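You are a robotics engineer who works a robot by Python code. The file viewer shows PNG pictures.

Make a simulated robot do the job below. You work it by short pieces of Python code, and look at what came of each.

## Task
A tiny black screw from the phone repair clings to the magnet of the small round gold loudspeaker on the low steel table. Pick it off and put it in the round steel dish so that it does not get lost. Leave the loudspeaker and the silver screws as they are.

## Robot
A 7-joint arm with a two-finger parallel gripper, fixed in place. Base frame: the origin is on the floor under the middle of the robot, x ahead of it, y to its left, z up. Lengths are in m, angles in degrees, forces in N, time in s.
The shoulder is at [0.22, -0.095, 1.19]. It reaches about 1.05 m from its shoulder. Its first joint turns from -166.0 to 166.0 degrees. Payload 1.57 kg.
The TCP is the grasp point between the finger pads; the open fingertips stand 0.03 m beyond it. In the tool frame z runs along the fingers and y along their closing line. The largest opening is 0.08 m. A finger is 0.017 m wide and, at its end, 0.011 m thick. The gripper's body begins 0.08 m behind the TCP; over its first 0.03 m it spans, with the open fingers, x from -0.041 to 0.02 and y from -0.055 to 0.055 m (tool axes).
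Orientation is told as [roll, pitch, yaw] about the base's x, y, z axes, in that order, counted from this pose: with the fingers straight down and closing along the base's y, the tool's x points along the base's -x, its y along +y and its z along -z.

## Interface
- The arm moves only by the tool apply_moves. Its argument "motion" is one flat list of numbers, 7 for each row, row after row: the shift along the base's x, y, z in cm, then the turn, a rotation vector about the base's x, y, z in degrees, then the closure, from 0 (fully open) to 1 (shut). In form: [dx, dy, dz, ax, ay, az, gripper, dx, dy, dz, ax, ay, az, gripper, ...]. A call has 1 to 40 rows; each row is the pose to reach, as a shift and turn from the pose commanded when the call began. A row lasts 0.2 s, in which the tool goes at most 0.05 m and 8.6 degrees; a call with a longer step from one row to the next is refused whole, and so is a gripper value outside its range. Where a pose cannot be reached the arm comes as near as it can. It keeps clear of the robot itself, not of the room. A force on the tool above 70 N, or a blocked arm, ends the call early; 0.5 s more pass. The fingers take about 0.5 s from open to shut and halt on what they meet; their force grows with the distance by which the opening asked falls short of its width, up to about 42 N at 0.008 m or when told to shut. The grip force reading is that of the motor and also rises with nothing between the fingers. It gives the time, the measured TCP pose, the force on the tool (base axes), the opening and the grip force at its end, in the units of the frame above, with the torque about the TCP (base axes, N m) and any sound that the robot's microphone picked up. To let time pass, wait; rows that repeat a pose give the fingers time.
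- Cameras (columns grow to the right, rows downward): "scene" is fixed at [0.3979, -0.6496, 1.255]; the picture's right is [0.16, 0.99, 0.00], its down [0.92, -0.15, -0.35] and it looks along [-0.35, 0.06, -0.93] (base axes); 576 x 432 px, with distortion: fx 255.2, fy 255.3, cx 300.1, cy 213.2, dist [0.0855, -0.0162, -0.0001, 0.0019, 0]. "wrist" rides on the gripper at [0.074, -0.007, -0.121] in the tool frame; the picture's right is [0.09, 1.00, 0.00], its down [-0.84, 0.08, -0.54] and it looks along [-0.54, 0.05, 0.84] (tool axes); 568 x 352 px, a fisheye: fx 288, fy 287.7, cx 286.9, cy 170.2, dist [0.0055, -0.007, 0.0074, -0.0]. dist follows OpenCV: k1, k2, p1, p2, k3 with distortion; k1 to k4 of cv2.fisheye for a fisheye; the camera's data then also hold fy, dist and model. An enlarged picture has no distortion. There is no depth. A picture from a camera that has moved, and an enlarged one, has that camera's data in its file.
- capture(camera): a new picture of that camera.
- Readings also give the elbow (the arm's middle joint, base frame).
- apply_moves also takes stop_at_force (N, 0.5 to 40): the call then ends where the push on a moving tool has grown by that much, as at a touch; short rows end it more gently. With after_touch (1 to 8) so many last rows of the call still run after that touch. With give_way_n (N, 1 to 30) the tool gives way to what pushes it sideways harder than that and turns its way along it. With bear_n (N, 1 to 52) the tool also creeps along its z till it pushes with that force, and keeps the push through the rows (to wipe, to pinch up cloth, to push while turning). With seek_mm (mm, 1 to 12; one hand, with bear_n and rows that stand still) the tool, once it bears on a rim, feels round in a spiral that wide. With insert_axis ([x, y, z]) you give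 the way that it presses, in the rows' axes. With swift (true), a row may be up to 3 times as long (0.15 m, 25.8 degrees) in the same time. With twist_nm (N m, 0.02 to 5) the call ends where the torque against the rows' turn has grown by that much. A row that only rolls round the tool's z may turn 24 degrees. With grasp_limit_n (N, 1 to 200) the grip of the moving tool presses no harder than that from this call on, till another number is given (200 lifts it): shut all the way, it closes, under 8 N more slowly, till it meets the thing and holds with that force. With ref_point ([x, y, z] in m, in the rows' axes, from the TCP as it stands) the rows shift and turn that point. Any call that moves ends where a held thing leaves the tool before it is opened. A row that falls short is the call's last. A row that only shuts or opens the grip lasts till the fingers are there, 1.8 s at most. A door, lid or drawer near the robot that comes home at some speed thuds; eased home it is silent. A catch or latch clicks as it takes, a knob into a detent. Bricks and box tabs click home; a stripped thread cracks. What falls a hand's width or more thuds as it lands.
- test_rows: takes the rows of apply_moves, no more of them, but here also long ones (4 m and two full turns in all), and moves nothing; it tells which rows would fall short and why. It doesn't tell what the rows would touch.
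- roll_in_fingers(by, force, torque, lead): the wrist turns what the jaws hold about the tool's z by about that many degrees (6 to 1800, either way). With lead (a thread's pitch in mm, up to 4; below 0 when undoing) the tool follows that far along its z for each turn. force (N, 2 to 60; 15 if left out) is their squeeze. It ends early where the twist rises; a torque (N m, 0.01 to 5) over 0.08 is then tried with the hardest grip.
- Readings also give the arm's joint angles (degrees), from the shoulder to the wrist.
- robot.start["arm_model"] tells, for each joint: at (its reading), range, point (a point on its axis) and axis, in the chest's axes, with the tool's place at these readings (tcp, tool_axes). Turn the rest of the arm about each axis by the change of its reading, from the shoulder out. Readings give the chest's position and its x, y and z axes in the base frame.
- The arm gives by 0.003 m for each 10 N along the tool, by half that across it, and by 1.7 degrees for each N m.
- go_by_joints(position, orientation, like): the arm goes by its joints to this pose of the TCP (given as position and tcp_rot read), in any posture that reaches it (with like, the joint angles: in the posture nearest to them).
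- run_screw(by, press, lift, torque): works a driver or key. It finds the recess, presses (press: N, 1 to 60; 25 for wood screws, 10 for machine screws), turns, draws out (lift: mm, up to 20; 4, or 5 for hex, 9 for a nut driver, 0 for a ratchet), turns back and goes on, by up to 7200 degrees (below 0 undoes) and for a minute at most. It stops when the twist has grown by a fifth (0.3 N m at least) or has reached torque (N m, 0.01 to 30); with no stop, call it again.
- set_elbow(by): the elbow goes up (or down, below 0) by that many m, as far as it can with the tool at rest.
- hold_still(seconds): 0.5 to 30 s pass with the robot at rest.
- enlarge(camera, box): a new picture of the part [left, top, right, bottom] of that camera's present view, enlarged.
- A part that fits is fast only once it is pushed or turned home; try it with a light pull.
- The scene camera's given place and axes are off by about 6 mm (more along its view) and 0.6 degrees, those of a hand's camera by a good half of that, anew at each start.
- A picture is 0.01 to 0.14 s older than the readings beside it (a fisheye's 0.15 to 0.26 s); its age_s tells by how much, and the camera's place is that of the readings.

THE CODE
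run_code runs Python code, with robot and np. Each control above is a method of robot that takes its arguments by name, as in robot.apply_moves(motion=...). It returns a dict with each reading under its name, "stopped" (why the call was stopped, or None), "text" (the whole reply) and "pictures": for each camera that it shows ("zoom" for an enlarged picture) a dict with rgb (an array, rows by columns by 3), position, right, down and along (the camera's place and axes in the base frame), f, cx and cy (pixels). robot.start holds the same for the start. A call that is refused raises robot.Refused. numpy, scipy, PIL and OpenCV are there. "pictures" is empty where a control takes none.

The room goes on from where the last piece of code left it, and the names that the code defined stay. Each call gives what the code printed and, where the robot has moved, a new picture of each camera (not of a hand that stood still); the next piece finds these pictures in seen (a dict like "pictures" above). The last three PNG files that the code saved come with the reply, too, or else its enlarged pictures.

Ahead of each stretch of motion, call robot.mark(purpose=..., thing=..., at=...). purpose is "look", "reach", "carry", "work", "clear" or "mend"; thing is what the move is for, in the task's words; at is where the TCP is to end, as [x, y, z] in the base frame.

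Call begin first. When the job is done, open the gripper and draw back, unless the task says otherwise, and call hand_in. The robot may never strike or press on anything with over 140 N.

Request:
begin()

```text
The code runs in /workdir/runs/start0.
time: 0.0
position: [-0.0575, -0.5417, 0.7638]
tcp_rot: [0.0, -0.1, -0.1]
ft_force: [0.2, -0.5, 0.1]
wrist_torque: [0.0, 0.04, -0.03]
opening: 0.0802
gripper_force: 0.2
joint angles: [120.7, 62.1, -1.6, 105.6, 3.2, 14.3, -131.7]
elbow: [0.0135, -0.4427, 1.3569]
chest position: [0.2192, -0.0016, 1.1885]
chest axes: [[1.0, 0.0, -0.0003], [0.0, 1.0, 0.0018], [0.0003, -0.0018, 1.0]]
at 0 s; pictures: scene, wrist
```

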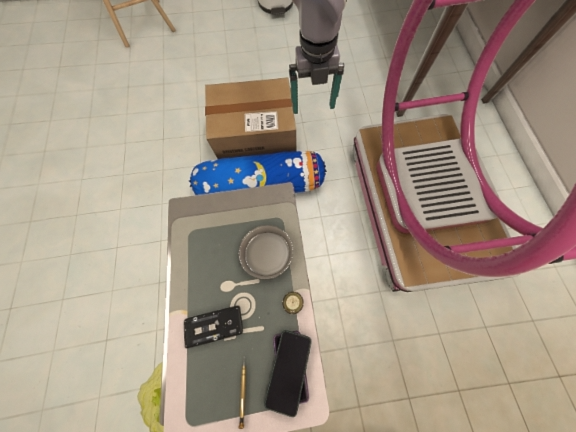

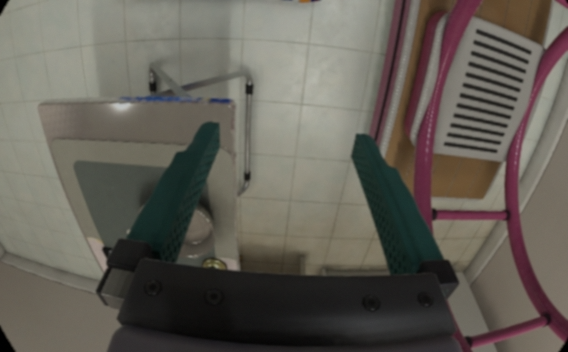

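```python
print(robot.start.keys())
for k,v in robot.start.items():
    if k not in('pictures','text'): print(k,v)
for c,p in robot.start['pictures'].items():
    print(c,{k:v for k,v in p.items() if k!='rgb'})
from PIL import Image
r=robot.enlarge(camera='scene',box=[268,282,318,322])
p=r['pictures']['zoom'];print({k:v for k,v in p.items() if k!='rgb'},p['rgb'].shape)
Image.fromarray(p['rgb']).save('a.png')
z1=p
r=robot.enlarge(camera='scene',box=[220,215,340,335])
p=r['pictures']['zoom'];print({k:v for k,v in p.items() if k!='rgb'},p['rgb'].shape)
Image.fromarray(p['rgb']).save('b.png')
z2=p
r=robot.enlarge(camera='scene',box=[140,170,360,432])
p=r['pictures']['zoom'];print({k:v for k,v in p.items() if k!='rgb'},p['rgb'].shape)
Image.fromarray(p['rgb']).save('c.png')
z3=p
```

```text
dict_keys(['stopped', 'text', 'time', 'position', 'tcp_rot', 'ft_force', 'wrist_torque', 'opening', 'gripper_force', 'joint angles', 'elbow', 'chest position', 'chest axes', 'pictures', 'arm_model'])
stopped None
time 0.0
position [-0.0575, -0.5417, 0.7638]
tcp_rot [0.0, -0.1, -0.1]
ft_force [0.2, -0.5, 0.1]
wrist_torque [0.0, 0.04, -0.03]
opening 0.0802
gripper_force 0.2
joint angles [120.7, 62.1, -1.6, 105.6, 3.2, 14.3, -131.7]
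elbow [0.0135, -0.4427, 1.3569]
chest position [0.2192, -0.0016, 1.1885]
chest axes [[1.0, 0.0, -0.0003], [0.0, 1.0, 0.0018], [0.0003, -0.0018, 1.0]]
arm_model {'at': [120.66, 62.06, -1.63, 105.64, 3.24, 14.26, -131.67], 'range': [[-164.0, 164.0], [-84.0, 118.0], [-147.0, 147.0], [2.0, 147.0], [-164.0, 164.0], [-164.0, 164.0], [-172.0, 172.0]], 'point': [[-0.0004, -0.0932, -0.1493], [-0.0004, -0.0929, 0.0007], [-0.0592, -0.1919, 0.062], [-0.2069, -0.4386, 0.169], [-0.2437, -0.4936, 0.0573], [-0.2782, -0.5384, -0.1986], [-0.2782, -0.5385, -0.2686]], 'axis': [[0.0003, -0.0018, -1.0], [0.8602, -0.51, 0.0012], [-0.4507, -0.7591, 0.4697], [0.8531, -0.5213, -0.0239], [-0.1317, -0.1708, -0.9765], [0.6469, -0.577, -0.4986], [0.0001, -0.0027, -1.0]], 'slides': [False, False, False, False, False, False, False], 'tcp': [-0.2782, -0.539, -0.4236], 'tool_axes': [[-1.0, 0.0, -0.0001], [0.0, 1.0, -0.0027], [0.0001, -0.0027, -1.0]]}
scene {'position': array([ 0.3979, -0.6496,  1.255 ]), 'right': array([0.1591, 0.9873, 0.    ]), 'down': array([ 0.923 , -0.1487, -0.3549]), 'along': array([-0.3504,  0.0565, -0.9349]), 'f': 255.2, 'cx': 300.1, 'cy': 213.2, 'fy': 255.3, 'dist': array([ 0.0855, -0.0162, -0.0001,  0.0019,  0.    ]), 'model': 'radial', 'age_s': 0.042}
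wrist {'position': array([-0.1325, -0.5483,  0.8838]), 'right': array([-9.300e-02,  9.956e-01,  4.000e-04]), 'down': array([0.8362, 0.0779, 0.5428]), 'along': array([ 0.5404,  0.0508, -0.8398]), 'f': 288.0, 'cx': 286.9, 'cy': 170.2, 'fy': 287.7, 'dist': array([ 0.0055, -0.007 ,  0.0074, -0.    ]), 'model': 'fisheye', 'age_s': 0.212}
{'position': array([ 0.3979, -0.6496,  1.255 ]), 'right': array([0.1591, 0.9873, 0.    ]), 'down': array([ 0.923 , -0.1487, -0.3549]), 'along': array([-0.3504,  0.0565, -0.9349]), 'f': 2856.4, 'cx': 367.6, 'cy': -765.2, 'age_s': 0.042} (435, 576, 3)
{'position': array([ 0.3979, -0.6496,  1.255 ]), 'right': array([0.1591, 0.9873, 0.    ]), 'down': array([ 0.923 , -0.1487, -0.3549]), 'along': array([-0.3504,  0.0565, -0.9349]), 'f': 942.7, 'cx': 361.4, 'cy': -6.7, 'age_s': 0.042} (435, 576, 3)
{'position': array([ 0.3979, -0.6496,  1.255 ]), 'right': array([0.1591, 0.9873, 0.    ]), 'down': array([ 0.923 , -0.1487, -0.3549]), 'along': array([-0.3504,  0.0565, -0.9349]), 'f': 442.3, 'cx': 371.4, 'cy': 74.5, 'age_s': 0.042} (435, 576, 3)
at 0 s; pictures: a.png, b.png, c.png
```

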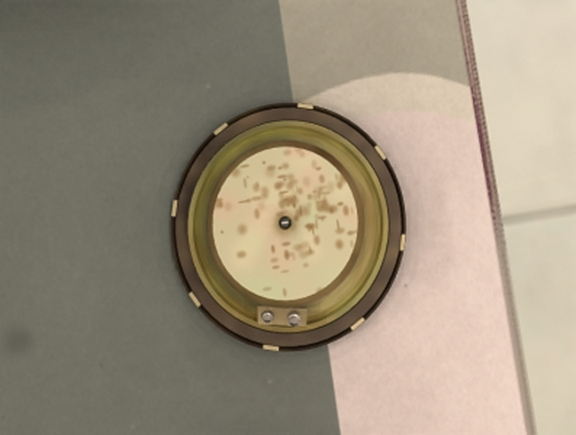

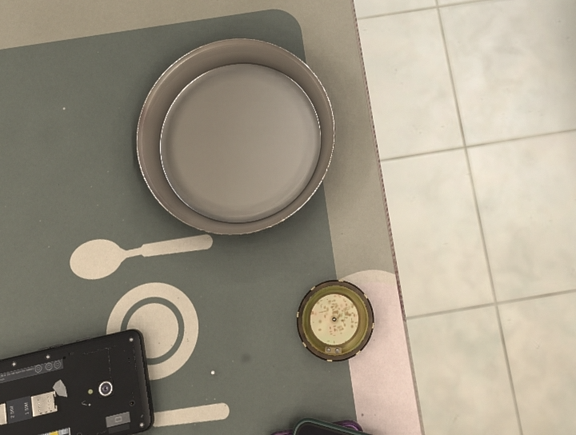

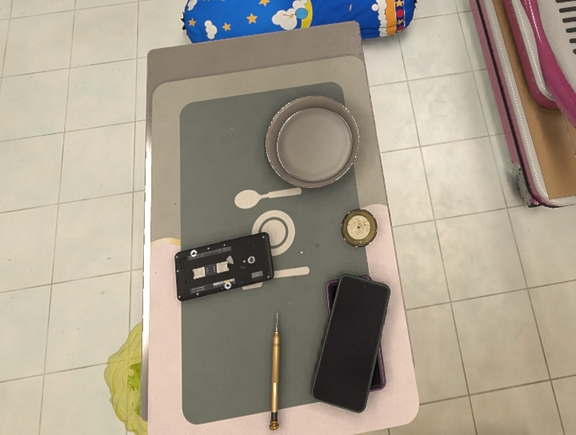

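```python
r=robot.enlarge(camera='scene',box=[286,297,300,308])
p=r['pictures']['zoom'];print({k:v for k,v in p.items() if k!='rgb'},p['rgb'].shape)
Image.fromarray(p['rgb']).save('a.png')
z4=p
r=robot.enlarge(camera='scene',box=[225,285,295,340])
p=r['pictures']['zoom'];print({k:v for k,v in p.items() if k!='rgb'},p['rgb'].shape)
Image.fromarray(p['rgb']).save('b.png')
z5=p
r=robot.enlarge(camera='wrist',box=[165,200,255,280])
p=r['pictures']['zoom'];print({k:v for k,v in p.items() if k!='rgb'},p['rgb'].shape)
Image.fromarray(p['rgb']).save('c.png')
z6=p
```

```text
{'position': array([ 0.3979, -0.6496,  1.255 ]), 'right': array([0.1591, 0.9873, 0.    ]), 'down': array([ 0.923 , -0.1487, -0.3549]), 'along': array([-0.3504,  0.0565, -0.9349]), 'f': 4200.6, 'cx': 404.4, 'cy': -1237.2, 'age_s': 0.042} (435, 576, 3)
{'position': array([ 0.3979, -0.6496,  1.255 ]), 'right': array([0.1591, 0.9873, 0.    ]), 'down': array([ 0.923 , -0.1487, -0.3549]), 'along': array([-0.3504,  0.0565, -0.9349]), 'f': 2078.9, 'cx': 611.3, 'cy': -577.9, 'age_s': 0.042} (435, 576, 3)
{'position': array([-0.1325, -0.5483,  0.8838]), 'right': array([-9.300e-02,  9.956e-01,  4.000e-04]), 'down': array([0.8362, 0.0779, 0.5428]), 'along': array([ 0.5404,  0.0508, -0.8398]), 'f': 1562.2, 'cx': 742.4, 'cy': -132.5, 'age_s': 0.212} (568, 568, 3)
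at 0 s; pictures: a.png, b.png, c.png
```

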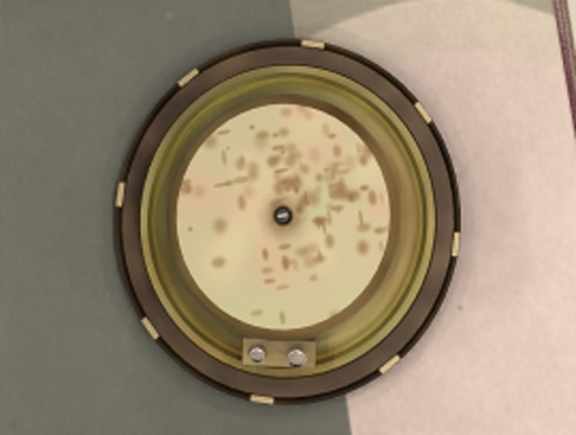

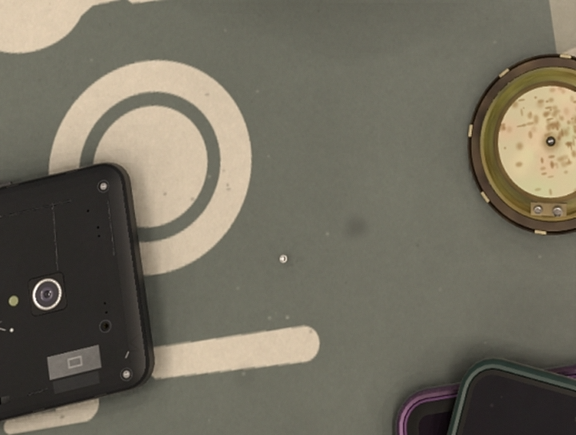

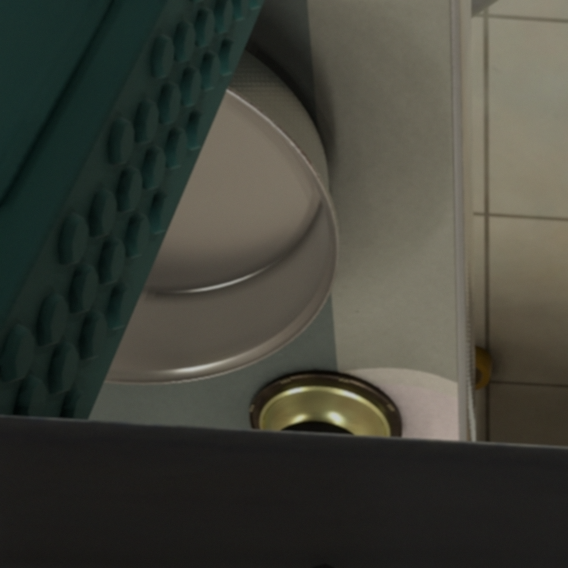

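```python
def ray(p,u,v):
    d=p['along']+p['right']*(u-p['cx'])/p['f']+p['down']*(v-p['cy'])/p['f']
    return np.array(p['position']),d/np.linalg.norm(d)
def tri(rs):
    A=np.zeros((3,3));b=np.zeros(3)
    for o,d in rs:
        M=np.eye(3)-np.outer(d,d);A+=M;b+=M@o
    x=np.linalg.solve(A,b)
    return x,[np.linalg.norm(np.cross(x-o,d)) for o,d in rs]
def onz(p,u,v,z):
    o,d=ray(p,u,v);return o+d*(z-o[2])/d[2]
def proj(p,x):
    d=np.array(x)-p['position'];w=d@p['along']
    return np.array([p['cx']+p['f']*(d@p['right'])/w,p['cy']+p['f']*(d@p['down'])/w])
print(tri([ray(z4,287,222),ray(z6,325.5,425)]))
print(ray(z4,283,215))
for z in (0.4,0.45,0.5,0.55,0.6):
    print(z,onz(z4,113,222,z),onz(z4,461,222,z),onz(z4,287,40,z),'|',onz(z6,249,420,z),onz(z6,402,428,z),onz(z6,325,372,z))
```

```text
(array([ 0.37435597, -0.66200084,  0.50410955]), [np.float64(0.0038118897403640844), np.float64(0.0038118897403640146)])
(array([ 0.3979, -0.6496,  1.255 ]), array([-0.03392226, -0.02214632, -0.99917907]))
0.4 [ 0.36492913 -0.70102459  0.4       ] [ 0.37557896 -0.63493673  0.4       ] [ 0.33705774 -0.66296927  0.4       ] | [ 0.51373845 -0.72458275  0.4       ] [ 0.5129429  -0.65193085  0.4       ] [ 0.47554399 -0.68664853  0.4       ]
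0.45 [ 0.36685725 -0.6980173   0.45      ] [ 0.37688429 -0.63579423  0.45      ] [ 0.34061577 -0.66218744  0.45      ] | [ 0.44695069 -0.70636419  0.45      ] [ 0.44623735 -0.64122076  0.45      ] [ 0.41270356 -0.67235042  0.45      ]
0.5 [ 0.36878537 -0.69501001  0.5       ] [ 0.37818961 -0.63665173  0.5       ] [ 0.3441738  -0.66140562  0.5       ] | [ 0.38016292 -0.68814563  0.5       ] [ 0.3795318  -0.63051066  0.5       ] [ 0.34986313 -0.65805231  0.5       ]
0.55 [ 0.37071349 -0.69200273  0.55      ] [ 0.37949493 -0.63750923  0.55      ] [ 0.34773182 -0.66062379  0.55      ] | [ 0.31337515 -0.66992708  0.55      ] [ 0.31282625 -0.61980057  0.55      ] [ 0.28702271 -0.64375419  0.55      ]
0.6 [ 0.37264162 -0.68899544  0.6       ] [ 0.38080026 -0.63836674  0.6       ] [ 0.35128985 -0.65984196  0.6       ] | [ 0.24658738 -0.65170852  0.6       ] [ 0.2461207  -0.60909048  0.6       ] [ 0.22418228 -0.62945608  0.6       ]
at 0 s; pictures: none, as the robot has not moved
```

```python
def path(delta,g0,g1,n=None,rot=(0,0,0),vmax=0.04):
    delta=np.array(delta,float);L=np.linalg.norm(delta)
    if n is None: n=max(3,int(np.ceil(L*1.5/vmax)))
    rows=[]
    for i in range(1,n+1):
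        t=i/n;s=t*t*(3-2*t)
        rows+=list(delta*100*s)+list(np.array(rot,float)*s)+[g0+(g1-g0)*s]
    return [float(x) for x in rows]
p0=np.array(robot.start['position'])
T1=np.array([0.355,-0.660,0.635])
m=path(T1-p0,0,0.8)
print(len(m)/7)
print(robot.test_rows(motion=m)['text'])
m2=list((T1-p0)*100)+[0,0,0,0.8]+list((np.array([0.374,-0.665,0.55])-p0)*100)+[0,0,0,0.8]+list((np.array([0.25,-0.72,0.62])-p0)*100)+[0,0,0,0.8]+list((np.array([0.25,-0.72,0.535])-p0)*100)+[0,0,0,0.8]
print(robot.test_rows(motion=[float(x) for x in m2])['text'])
for z in (0.5,0.52,0.54,0.56):
    print(z,[onz(z2,*q,z).round(4) for q in [(137,140),(335,134),(236,39),(236,235),(160,143),(321,143),(240,63),(240,222)]])
print(onz(z4,283,215,0.525))
```

```text
17.0
every row is in reach
every row is in reach
0.5 [array([ 0.2114, -0.8034,  0.5   ]), array([ 0.232 , -0.6445,  0.5   ]), array([ 0.1387, -0.7147,  0.5   ]), array([ 0.2986, -0.7327,  0.5   ]), array([ 0.2168, -0.7852,  0.5   ]), array([ 0.2375, -0.6568,  0.5   ]), array([ 0.1602, -0.7137,  0.5   ]), array([ 0.2892, -0.7285,  0.5   ])]
0.52 [array([ 0.2163, -0.7993,  0.52  ]), array([ 0.2364, -0.6446,  0.52  ]), array([ 0.1456, -0.7129,  0.52  ]), array([ 0.3012, -0.7305,  0.52  ]), array([ 0.2216, -0.7816,  0.52  ]), array([ 0.2417, -0.6566,  0.52  ]), array([ 0.1665, -0.712 ,  0.52  ]), array([ 0.2921, -0.7264,  0.52  ])]
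0.54 [array([ 0.2212, -0.7952,  0.54  ]), array([ 0.2408, -0.6448,  0.54  ]), array([ 0.1525, -0.7112,  0.54  ]), array([ 0.3039, -0.7283,  0.54  ]), array([ 0.2264, -0.778 ,  0.54  ]), array([ 0.246 , -0.6564,  0.54  ]), array([ 0.1728, -0.7103,  0.54  ]), array([ 0.295 , -0.7243,  0.54  ])]
0.56 [array([ 0.2262, -0.7911,  0.56  ]), array([ 0.2452, -0.6449,  0.56  ]), array([ 0.1593, -0.7095,  0.56  ]), array([ 0.3065, -0.7261,  0.56  ]), array([ 0.2312, -0.7744,  0.56  ]), array([ 0.2502, -0.6562,  0.56  ]), array([ 0.1791, -0.7086,  0.56  ]), array([ 0.2979, -0.7222,  0.56  ])]
[ 0.3731164 -0.6657801  0.525    ]
at 0 s; pictures: scene, wrist
```

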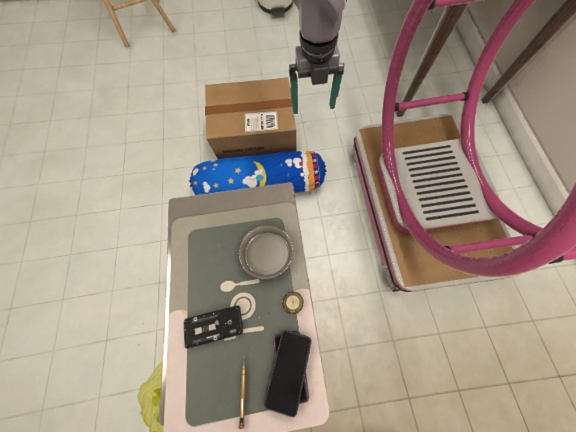

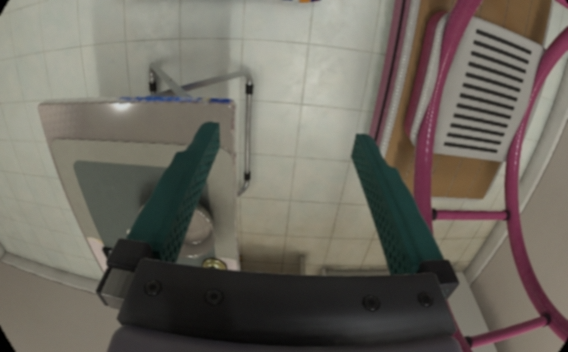

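```python
def zoom(cam,box,name=None):
    p=robot.enlarge(camera=cam,box=[float(b) for b in box])['pictures']['zoom']
    if name: Image.fromarray(p['rgb']).save(name)
    return p
w0L=zoom('wrist',[180,110,240,170]);w0R=zoom('wrist',[335,120,395,180])
base_s=[zoom('scene',b) for b in ([175,295,255,355],[225,285,295,340],[230,220,305,285])]
robot.mark(purpose='reach',thing='tiny black screw on the loudspeaker magnet',at=[float(x) for x in T1])
r=robot.apply_moves(motion=m)
cmd=T1.copy()
print(r['text'])
r1=r
w1=robot.capture(camera='wrist')['pictures']['wrist']
print({k:v for k,v in w1.items() if k!='rgb'})
a1=zoom('wrist',[230,60,350,180],'a.png')
print({k:v for k,v in a1.items() if k!='rgb'})
```

```text
time: 5.0
position: [0.3558, -0.658, 0.6364]
tcp_rot: [0.1, 0.2, -0.1]
ft_force: [-0.2, 0.1, -0.3]
wrist_torque: [0.0, 0.0, -0.01]
opening: 0.0158
gripper_force: 0.1
joint angles: [71.1, 80.7, -7.5, 84.1, 20.8, 19.7, -102.0]
elbow: [0.3557, -0.5095, 1.2206]
joints allow a turn about the tool's z of: [320.0, -130.0]
chest position: [0.2197, -0.0019, 1.1885]
chest axes: [[1.0, 0.0, -0.0007], [0.0, 1.0, 0.002], [0.0007, -0.002, 1.0]]
{'position': array([ 0.2808, -0.665 ,  0.7565]), 'right': array([-0.0904,  0.9959,  0.0029]), 'down': array([0.8385, 0.0746, 0.5398]), 'along': array([ 0.5374,  0.0512, -0.8418]), 'f': 288.0, 'cx': 286.9, 'cy': 170.2, 'fy': 287.7, 'dist': array([ 0.0055, -0.007 ,  0.0074, -0.    ]), 'model': 'fisheye', 'age_s': 0.204}
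{'position': array([ 0.2808, -0.665 ,  0.7565]), 'right': array([-0.0904,  0.9959,  0.0029]), 'down': array([0.8385, 0.0746, 0.5398]), 'along': array([ 0.5374,  0.0512, -0.8418]), 'f': 1276.0, 'cx': 268.8, 'cy': 522.9, 'age_s': 0.204}
at 5 s; pictures: scene, wrist, a.png
```

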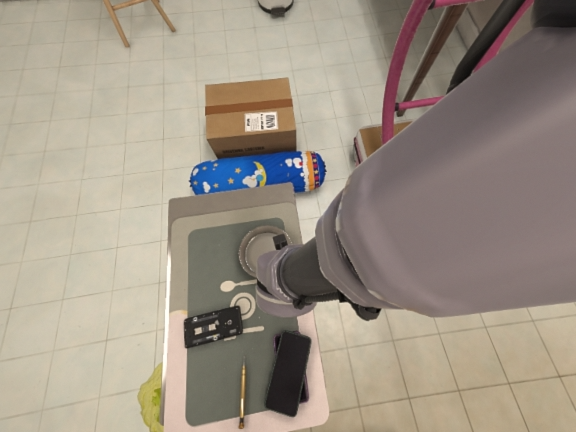

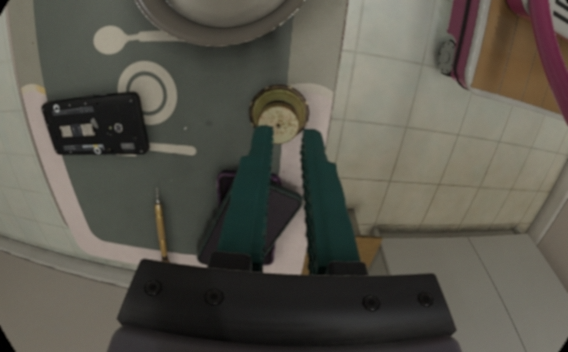

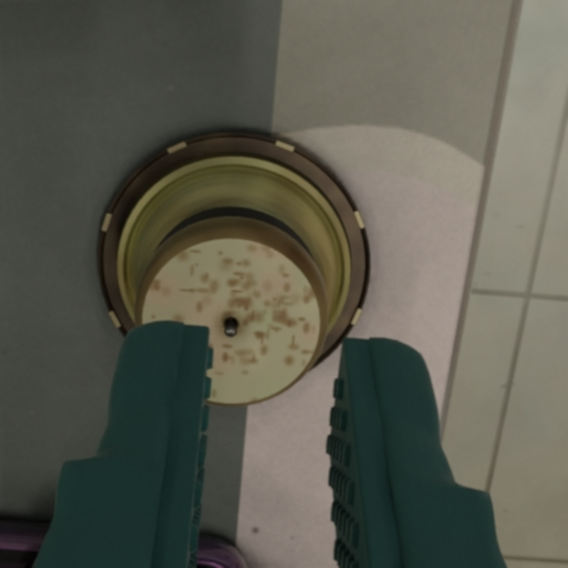

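```python
a2=zoom('wrist',[255,100,303,148])
print({k:v for k,v in a2.items() if k!='rgb'},a2['rgb'].shape)
Image.fromarray(a2['rgb']).save('a.png')
a3=zoom('wrist',[250,105,330,185],'b.png')
print({k:v for k,v in a3.items() if k!='rgb'},a3['rgb'].shape)
def crop(p,c,h,s=8,name=None):
    im=Image.fromarray(p['rgb']).crop((int(c[0]-h),int(c[1]-h),int(c[0]+h),int(c[1]+h))).resize((2*h*s,2*h*s),Image.BICUBIC)
    if name: im.save(name)
    return im
X,e=tri([ray(z4,283,215),ray(a1,231,327)]);print(X,e)
c=proj(a2,onz(a1,231,327,X[2]));print(c)
crop(a2,c,40,8,'c.png')
```

```text
{'position': array([ 0.2808, -0.665 ,  0.7565]), 'right': array([-0.0904,  0.9959,  0.0029]), 'down': array([0.8385, 0.0746, 0.5398]), 'along': array([ 0.5374,  0.0512, -0.8418]), 'f': 2118.9, 'cx': 343.5, 'cy': 630.8, 'age_s': 0.204} (568, 568, 3)
{'position': array([ 0.2808, -0.665 ,  0.7565]), 'right': array([-0.0904,  0.9959,  0.0029]), 'down': array([0.8385, 0.0746, 0.5398]), 'along': array([ 0.5374,  0.0512, -0.8418]), 'f': 1994.9, 'cx': 261.3, 'cy': 464.0, 'age_s': 0.204} (568, 568, 3)
[ 0.3737966  -0.66398173  0.54765932] [np.float64(0.0012989380067853131), np.float64(0.0012989380067851201)]
[280.64577374 305.54752308]
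at 5 s; pictures: a.png, b.png, c.png
```

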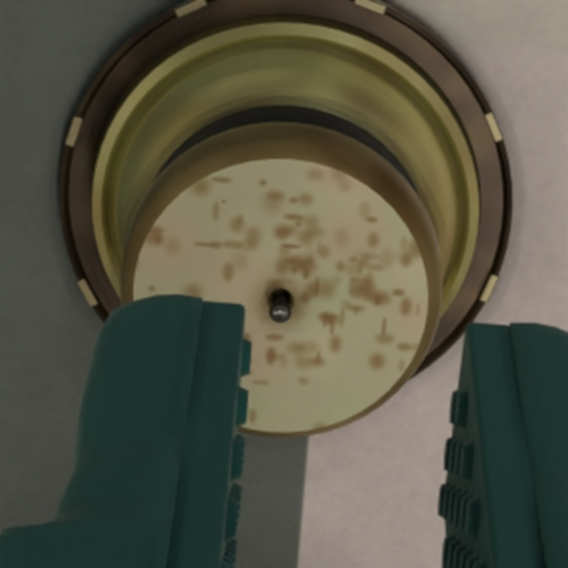

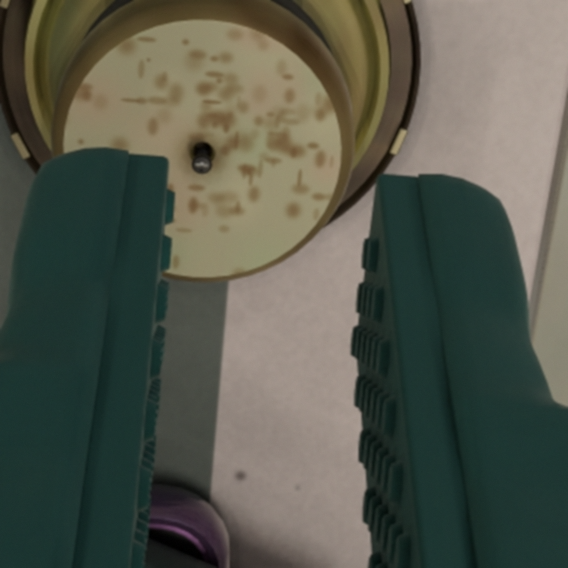

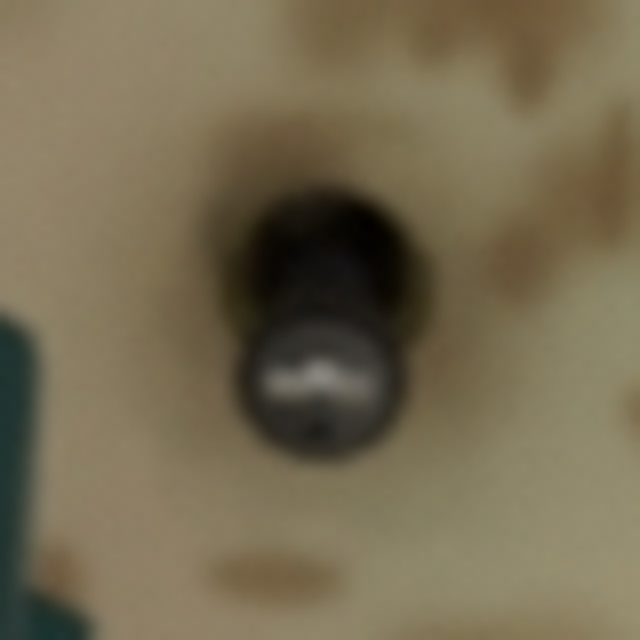

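```python
for n,p in (('a.png',w0L),('b.png',w0R)):
    im=np.clip((p['rgb']/255.)**0.6*255,0,255).astype('uint8')
    Image.fromarray(im).resize((1136,1136),Image.BICUBIC).save(n)
    print({k:v for k,v in p.items() if k in('f','cx','cy')},p['rgb'].shape)
im=np.clip((a3['rgb']/255.)**0.6*255,0,255).astype('uint8')
Image.fromarray(im).resize((1136,1136),Image.BICUBIC).save('c.png')
```

```text
{'f': 2118.9, 'cx': 876.6, 'cy': 520.5} (568, 568, 3)
{'f': 2118.9, 'cx': -316.7, 'cy': 442.3} (568, 568, 3)
at 5 s; pictures: a.png, b.png, c.png
```

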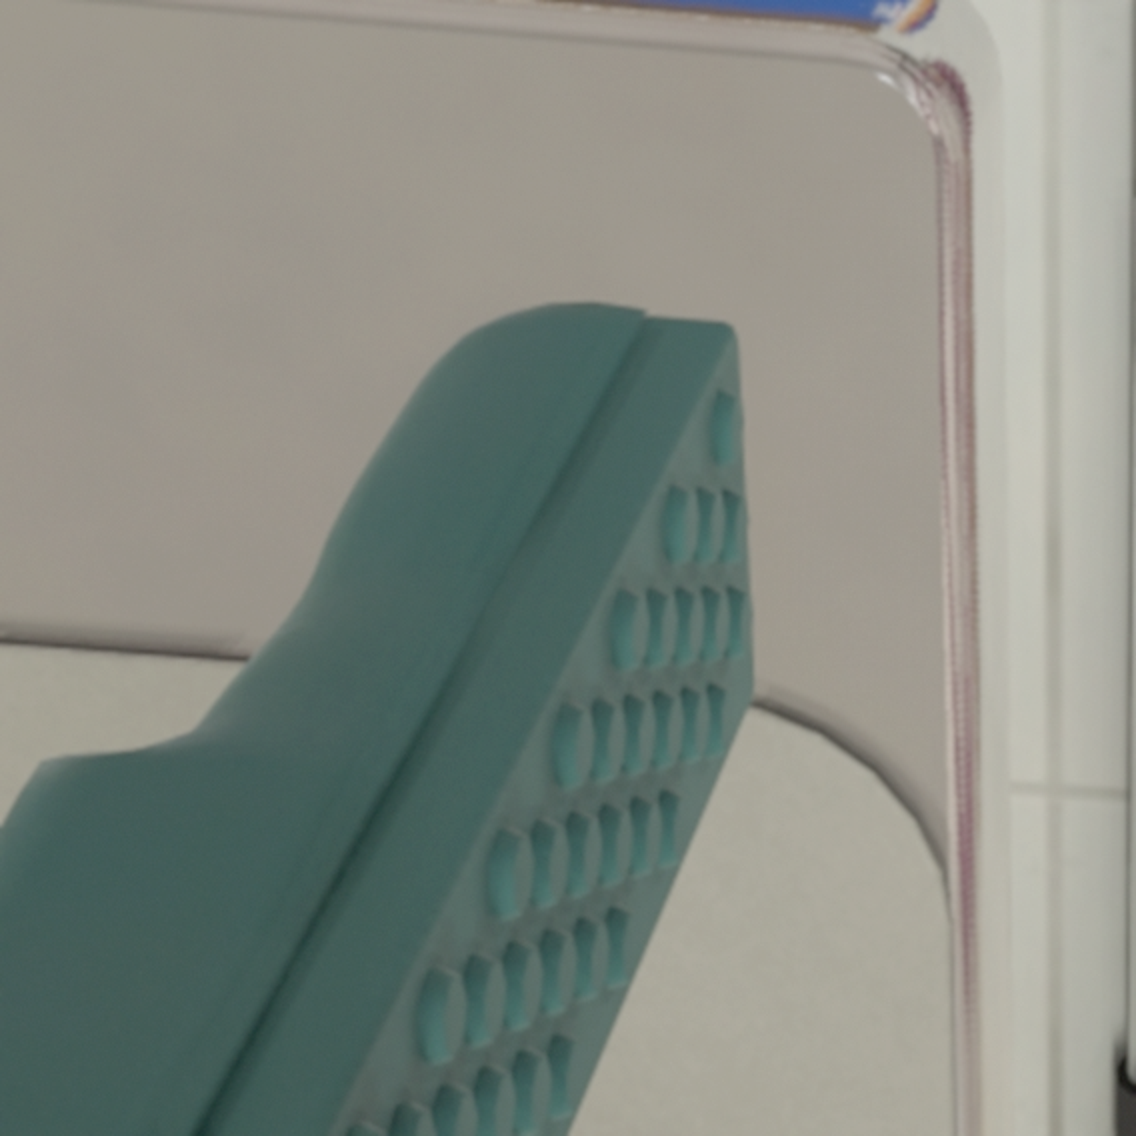

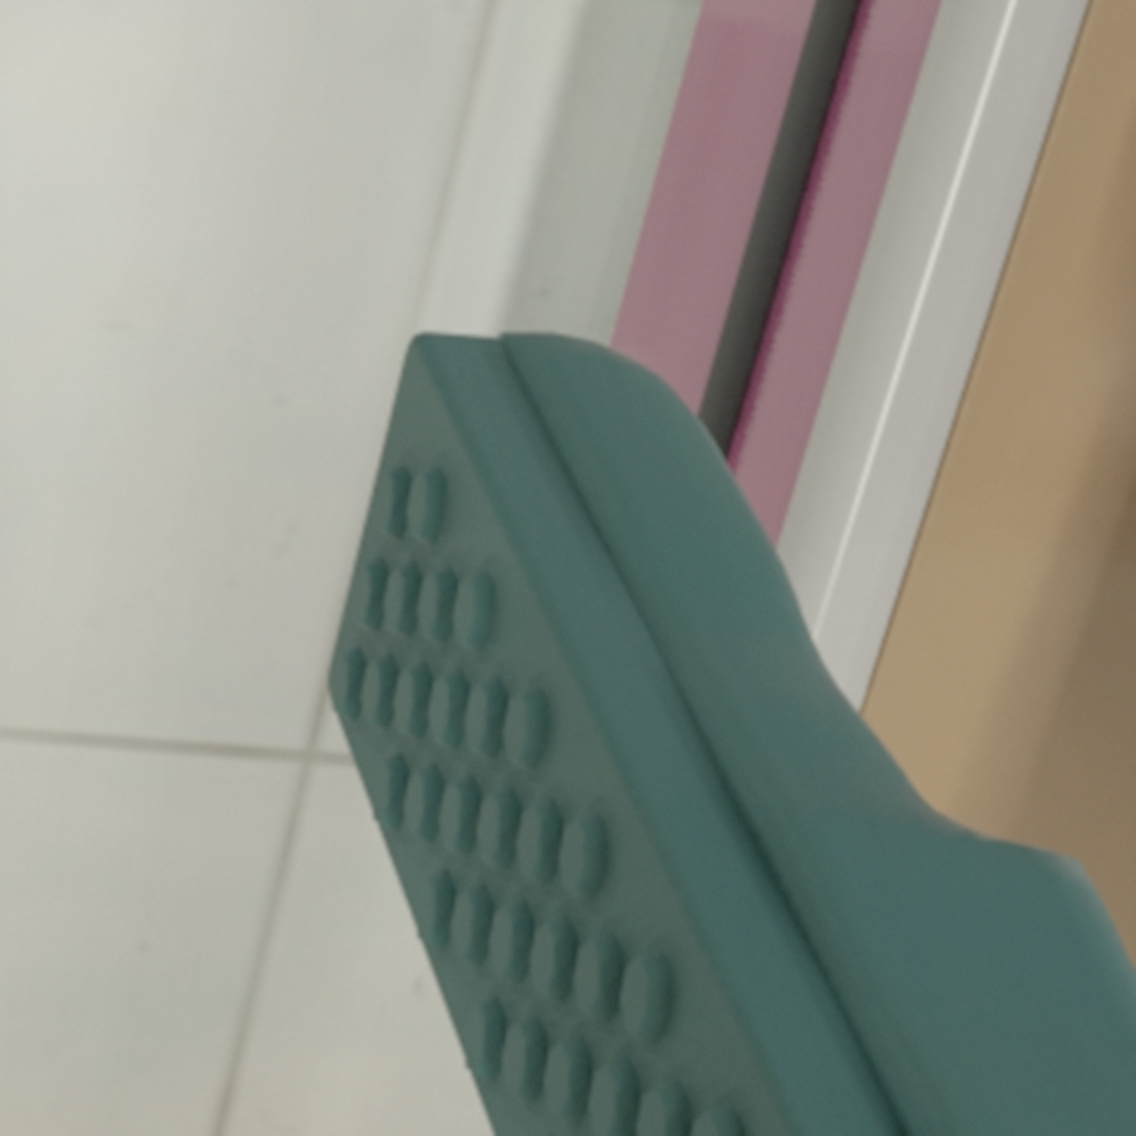

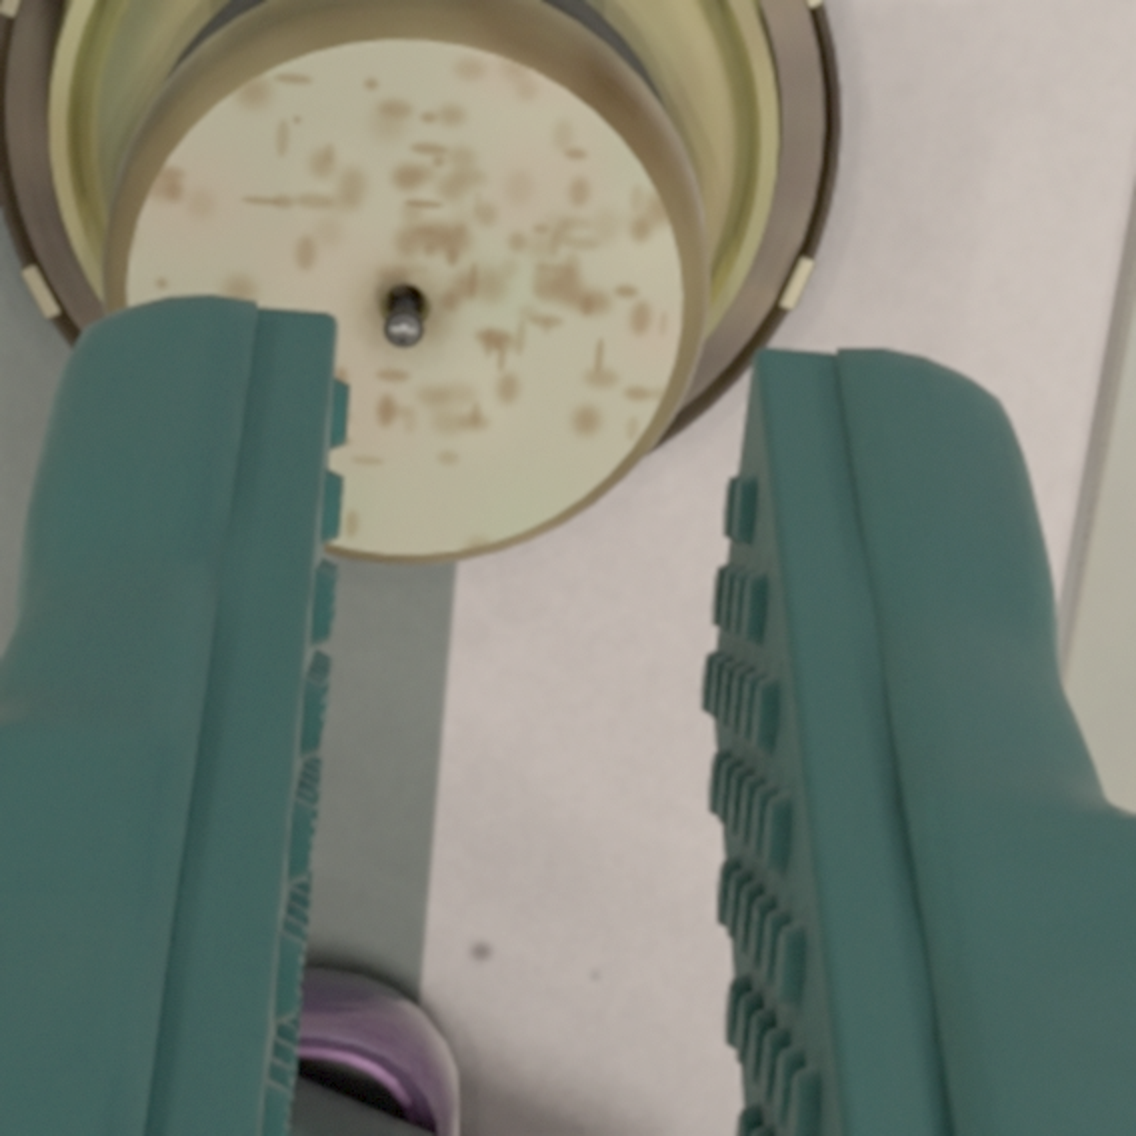

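```python
from scipy.spatial.transform import Rotation as Rot
from scipy.optimize import least_squares
import cv2
def nrm(p,u,v): return np.array([(u-p['cx'])/p['f'],(v-p['cy'])/p['f'],1.0])
obs={'Ln0':nrm(w0L,735/2,324/2),'Lf0':nrm(w0L,753/2,697/2),'Rn0':nrm(w0R,415/2,335/2),'Rf0':nrm(w0R,329/2,690/2),'Ln1':nrm(a3,335/2,316/2),'Rn1':nrm(a3,758/2,350/2)}
R0=np.diag([-1.,1,-1])
def toolR(rpy): return Rot.from_euler('xyz',rpy,degrees=True).as_matrix()@R0
def camR(p): return np.array([p['right'],p['down'],p['along']]).T
Rt=toolR(r1['tcp_rot']);Rc=Rt.T@camR(w1);tc=Rt.T@(w1['position']-np.array(r1['position']))
print(Rc.T,tc)
# finger corners in the nominal tool frame
def fres(x):
    xn,xf,y0,z,g=x[:5];dR=Rot.from_rotvec(x[5:8]).as_matrix()
    P={'Ln0':(xn,y0-0.0401-g,z),'Lf0':(xf,y0-0.0401-g,z),'Rn0':(xn,y0+0.0401+g,z),'Rf0':(xf,y0+0.0401+g,z),'Ln1':(xn,y0-0.0079-g,z),'Rn1':(xn,y0+0.0079+g,z)}
    o=[]
    for k,v in P.items():
        c=(dR@Rc).T@(np.array(v)-tc);o+=list((c[:2]/c[2]-obs[k][:2])*2100)
    return np.r_[o,x[5:8]/np.radians(0.35)]
s=least_squares(fres,[0.008,-0.008,0,0.03,0,0,0,0],x_scale=1e-3);print(s.x[:5].round(4),np.degrees(s.x[5:]).round(2),s.fun.round(1))
fx=s.x
# magnet disc edge
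def disc(p,c,r0,r1_,skip=None):
    g=cv2.GaussianBlur(p['rgb'].astype(np.float32),(0,0),1.0)
    g=g[...,1]+g[...,2]
    from scipy.ndimage import map_coordinates
    pts=[]
    for a in np.radians(np.arange(0,360,4)):
        rr=np.arange(r0,r1_,0.25);u=c[0]+rr*np.cos(a);v=c[1]+rr*np.sin(a)
        pr=map_coordinates(g,[v,u],order=1);d=np.gradient(pr);i=np.argmin(d)
        if skip and skip(np.degrees(a)):continue
        pts.append((u[i],v[i]))
    return np.array(pts)
def circ(P):
    f=lambda x:np.hypot(P[:,0]-x[0],P[:,1]-x[1])-x[2]
    s=least_squares(f,[P[:,0].mean(),P[:,1].mean(),0.017],loss='soft_l1',f_scale=1e-4,x_scale=1e-3);return s.x,np.median(abs(s.fun))
dS=disc(z4,(284,216),100,120);dW=disc(a2,(281,297),128,155,lambda a:60<a<185)
for z in (0.515,0.52,0.525,0.53,0.535,0.54):
    print(z,circ(np.array([onz(z4,*q,z) for q in dS])),circ(np.array([onz(a2,*q,z) for q in dW])))
```

```text
[[ 9.21475964e-02  9.95743689e-01 -8.40462145e-04]
 [-8.36479160e-01  7.70104585e-02 -5.42589581e-01]
 [-5.40244978e-01  5.06718471e-02  8.40009029e-01]] [ 0.07540644 -0.00692172 -0.11984978]
[ 0.0056 -0.0109  0.      0.035   0.001 ] [ 0.11 -0.    0.32] [-0.   0.3 -0.3 -0.2 -0.1 -0.1 -0.3  0.2  0.3 -0.1  0.3 -0.1  0.3 -0.
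  0.9]
0.515 (array([ 0.37283373, -0.66605399,  0.01777516]), np.float64(2.1843920829702976e-05)) (array([ 0.3875251 , -0.66242508,  0.01815249]), np.float64(1.2267488130449089e-05))
0.52 (array([ 0.37300309, -0.66594282,  0.01765506]), np.float64(2.1696539168931592e-05)) (array([ 0.38531548, -0.66247843,  0.01777667]), np.float64(1.2002460595197939e-05))
0.525 (array([ 0.37317246, -0.66583164,  0.01753496]), np.float64(2.1549165013918375e-05)) (array([ 0.38310586, -0.66253176,  0.01740085]), np.float64(1.1737939575717088e-05))
0.53 (array([ 0.37334183, -0.66572046,  0.01741486]), np.float64(2.1401864153459613e-05)) (array([ 0.38089623, -0.6625851 ,  0.01702503]), np.float64(1.1473932315177876e-05))
0.535 (array([ 0.3735112 , -0.66560929,  0.01729475]), np.float64(2.12545648036154e-05)) (array([ 0.37868661, -0.66263844,  0.01664921]), np.float64(1.1210437831123132e-05))
0.54 (array([ 0.37368057, -0.66549811,  0.01717465]), np.float64(2.110728653879554e-05)) (array([ 0.37647698, -0.66269177,  0.01627339]), np.float64(1.0947478696420043e-05))
at 5 s; pictures: none, as the robot has not moved
```

```python
T2=np.array([0.3815,-0.6625,0.576])
robot.mark(purpose='reach',thing='tiny black screw on the loudspeaker magnet',at=[0.3815,-0.6625,0.558])
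r2=robot.apply_moves(motion=path(T2-np.array(r1['position']),0.8,0.875,n=6))
print(r2['text'])
b1=zoom('wrist',[262,112,310,160],'a.png')
print({k:v for k,v in b1.items() if k!='rgb'})
b2=zoom('wrist',[240,80,340,180],'b.png')
print({k:v for k,v in b2.items() if k in('f','cx','cy')})
```

```text
time: 7.8
position: [0.3811, -0.6627, 0.5744]
tcp_rot: [-0.1, 0.0, -0.1]
ft_force: [0.3, 0.5, -0.6]
wrist_torque: [-0.02, 0.01, 0.01]
opening: 0.0094
gripper_force: 0.0
joint angles: [68.8, 89.2, -8.0, 74.0, 20.6, 21.2, -99.0]
elbow: [0.3744, -0.5006, 1.1564]
joints allow a turn about the tool's z of: [310.0, -130.0]
chest position: [0.2197, -0.0019, 1.1884]
chest axes: [[1.0, 0.0, -0.0008], [0.0, 1.0, 0.002], [0.0008, -0.002, 1.0]]
{'position': array([ 0.3045, -0.6681,  0.6946]), 'right': array([-0.0882,  0.9961, -0.0035]), 'down': array([0.8371, 0.076 , 0.5417]), 'along': array([ 0.5399,  0.0448, -0.8406]), 'f': 2118.9, 'cx': 290.5, 'cy': 539.2, 'age_s': 0.203}
{'f': 1566.1, 'cx': 265.8, 'cy': 513.4}
at 8 s; pictures: scene, wrist, a.png, b.png
```

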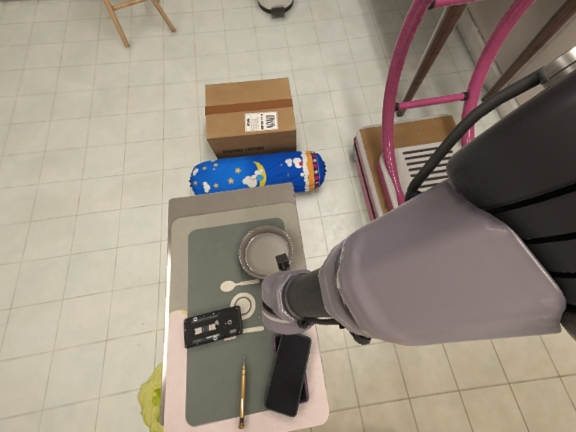

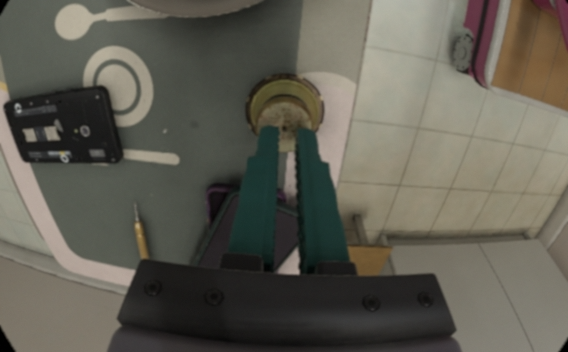

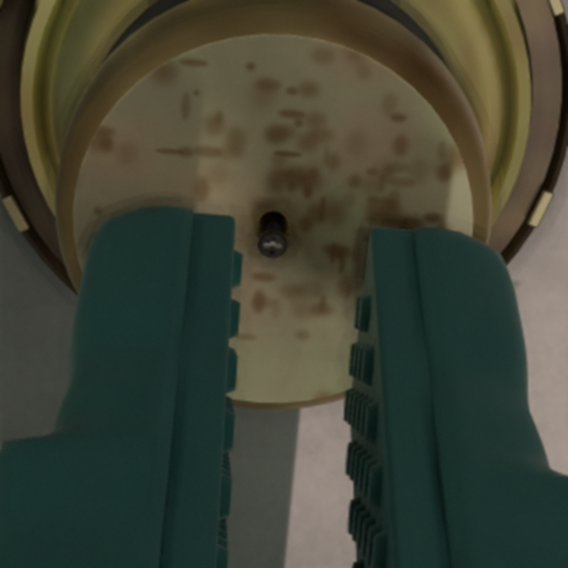

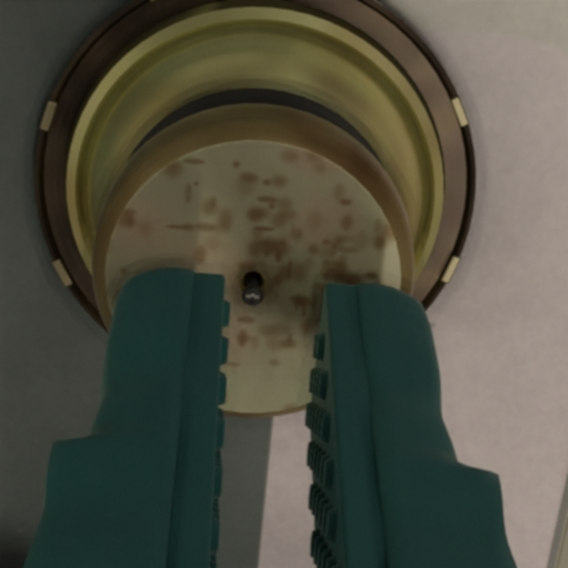

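```python
def gam(p,g=0.6):
    q=dict(p);q['rgb']=np.clip((p['rgb']/255.)**g*255,0,255).astype('uint8');return q
crop(gam(b1),(272,234),40,10,'a.png')
dB=disc(b1,(273,222),178,212,lambda a:(-1<a<72) or (105<a<190) or a>355)
im=gam(b1)['rgb'].copy()
for q in dB: cv2.circle(im,(int(round(q[0])),int(round(q[1]))),1,(255,0,0),-1)
Image.fromarray(im).resize((1136,1136),Image.BICUBIC).save('b.png')
for z in (0.515,0.518,0.52,0.522,0.525,0.53):
    print(z,circ(np.array([onz(b1,*q,z) for q in dB])),circ(np.array([onz(a2,*q,z) for q in dW]))[0])
Rt=toolR(r2['tcp_rot']);print(Rt.T@(b1['position']-np.array(r2['position'])))
print((Rt.T@camR(b1)).T)
```

```text
0.515 (array([ 0.3859424 , -0.6631869 ,  0.01841512]), np.float64(1.7520321930463226e-05)) [ 0.3875251  -0.66242508  0.01815249]
0.518 (array([ 0.38458199, -0.6632689 ,  0.01810748]), np.float64(1.7247814140987014e-05)) [ 0.38619933 -0.66245709  0.017927  ]
0.52 (array([ 0.38367505, -0.66332356,  0.0179024 ]), np.float64(1.706635379554282e-05)) [ 0.38531548 -0.66247843  0.01777667]
0.522 (array([ 0.38276811, -0.66337822,  0.01769731]), np.float64(1.6885070770468816e-05)) [ 0.38443163 -0.66249976  0.01762634]
0.525 (array([ 0.3814077 , -0.66346022,  0.01738968]), np.float64(1.6613469135208503e-05)) [ 0.38310586 -0.66253176  0.01740085]
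0.53 (array([ 0.37914035, -0.66359688,  0.01687696]), np.float64(1.6161626604914436e-05)) [ 0.38089623 -0.6625851   0.01702503]
[ 0.07659046 -0.00574346 -0.12019016]
[[ 0.08993839  0.99594914  0.00176174]
 [-0.83696608  0.07651534 -0.54183437]
 [-0.53982099  0.04720929  0.84051888]]
at 8 s; pictures: a.png, b.png
```

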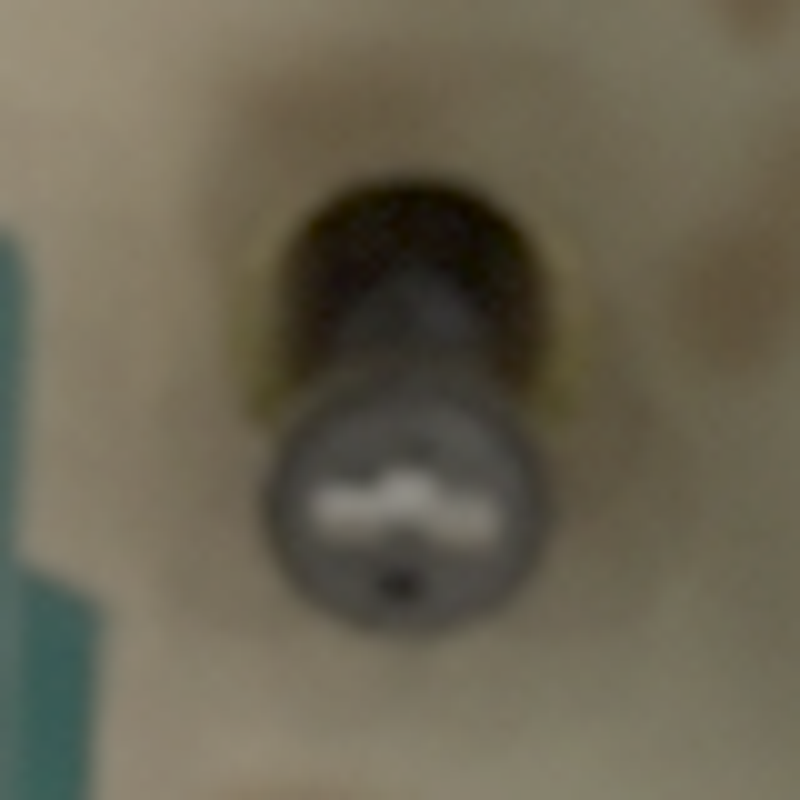

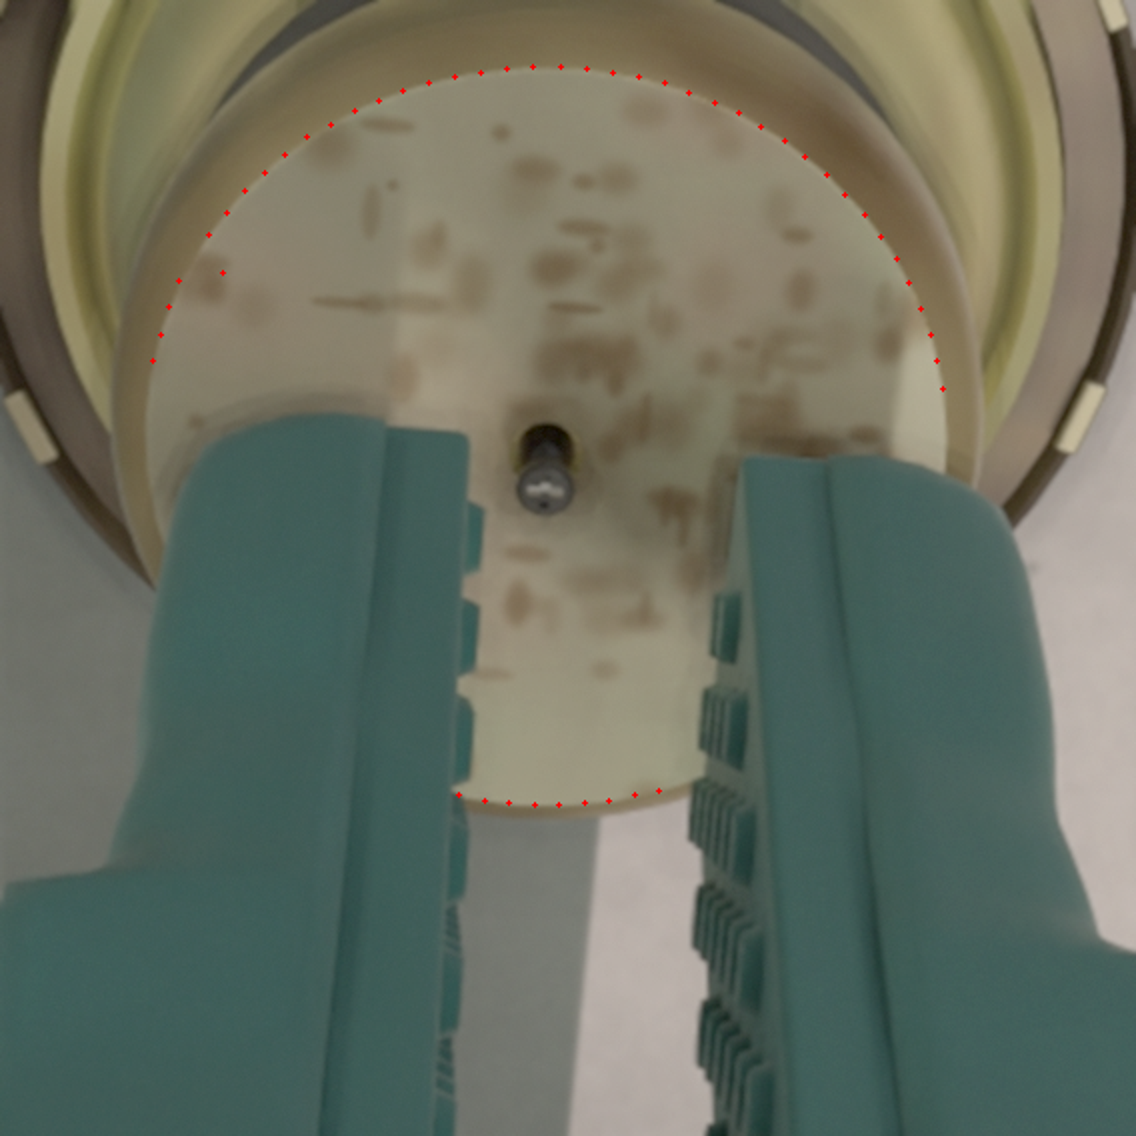

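```python
dR=Rot.from_rotvec(fx[5:8]).as_matrix()
Rcc=dR@Rc
tipc=Rcc.T@(np.array([(fx[0]+fx[1])/2,fx[2],fx[3]])-tc)
def tool2cam(P): return Rcc.T@(np.array(P)-tc)
def pc(p,c): return np.array([p['cx']+p['f']*c[0]/c[2],p['cy']+p['f']*c[1]/c[2]])
h=0.0094/2+fx[4]
print('pred corners',pc(b1,tool2cam([fx[0],fx[2]-h,fx[3]])),pc(b1,tool2cam([fx[0],fx[2]+h,fx[3]])),'seen',(469/2,434/2),(743/2,458/2))
print('tip centre px',pc(b1,tipc))
tipw=b1['position']+camR(b1)@tipc;print('tip',tipw)
for z in (0.5235,0.5245,0.5255):
    c,_=circ(np.array([onz(b1,*q,z) for q in dB]))
    base=np.array([c[0],c[1],z]);print(z,c,proj(b1,base),'offset',base-tipw)
    for hh in (0.003,0.004,0.005): print('   ',hh,proj(b1,base+[0,0,hh]))
print('head px',(232+40.7,194+50.5))
print('tool z in base by picture',camR(b1)@Rcc.T@np.array([0,0,1]))
```

```text
pred corners [231.5533559  217.31111902] [375.85605237 228.93843462] seen (234.5, 217.0) (371.5, 229.0)
tip centre px [294.67217833 316.38991211]
tip [ 0.38245509 -0.6614091   0.53969696]
0.5235 [ 0.3820879  -0.66341922  0.01754349] [272.47215734 227.16140264] offset [-0.00036719 -0.00201012 -0.01619696]
    0.003 [272.10296711 241.64593716]
    0.004 [271.97763716 246.56303919]
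    0.005 [271.85114772 251.52563149]
0.5245 [ 0.38163443 -0.66344655  0.01744095] [272.47245354 227.1613789 ] offset [-0.00082066 -0.00203745 -0.01519696]
    0.003 [272.10106696 241.73224407]
    0.004 [271.97497775 246.67918863]
    0.005 [271.84771502 251.67217486]
0.5255 [ 0.38118096 -0.66347388  0.01733841] [272.47275342 227.16135692] offset [-0.00127413 -0.00206478 -0.01419696]
    0.003 [272.09914419 241.81958804]
    0.004 [271.97228647 246.79673949]
    0.005 [271.84424093 251.8204941 ]
head px (272.7, 244.5)
tool z in base by picture [-6.22899731e-04 -2.52200346e-03 -1.00003594e+00]
at 8 s; pictures: none, as the robot has not moved
```

```python
g=0.875
rows=[]
for dx,dy,dz in [(-0.4,-1.0,-2.5),(-0.8,-2.0,-6.5),(-0.8,-2.0,-10),(-0.8,-2.0,-12)]+[(-0.8,-2.0,-12-0.7*i) for i in range(1,11)]:
    rows+=[dx/10,dy/10,dz/10,0,0,0,g]
r3=robot.apply_moves(motion=rows,stop_at_force=1.5)
print(r3['text'])
c1=zoom('wrist',[262,118,310,166])
Image.fromarray(gam(c1)['rgb']).resize((1136,1136),Image.BICUBIC).save('a.png')
print({k:v for k,v in c1.items() if k!='rgb'})
print('tip centre px',pc(c1,tipc))
```

```text
time: 10.3
position: [0.3789, -0.6659, 0.5603]
tcp_rot: [0.0, 0.0, -0.1]
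ft_force: [0.3, 1.5, 0.9]
wrist_torque: [-0.02, 0.02, -0.01]
opening: 0.0091
gripper_force: 0.6
joint angles: [69.0, 91.3, -8.2, 71.1, 20.1, 22.1, -98.7]
elbow: [0.3703, -0.5014, 1.1401]
joints allow a turn about the tool's z of: [310.0, -130.0]
chest position: [0.2197, -0.0018, 1.1885]
chest axes: [[1.0, 0.0, -0.0008], [0.0, 1.0, 0.002], [0.0008, -0.002, 1.0]]
stopped in row 10: the force on the tool changed by as much as was asked; the commanded pose now lies on the row's line, as far along as the tool got
{'position': array([ 0.3047, -0.6722,  0.682 ]), 'right': array([-9.060e-02,  9.959e-01, -2.000e-04]), 'down': array([0.838 , 0.0763, 0.5402]), 'along': array([ 0.538 ,  0.0488, -0.8415]), 'f': 2118.9, 'cx': 291.0, 'cy': 493.8, 'age_s': 0.207}
tip centre px [295.17217833 270.98991211]
at 10 s; pictures: scene, wrist, a.png
```

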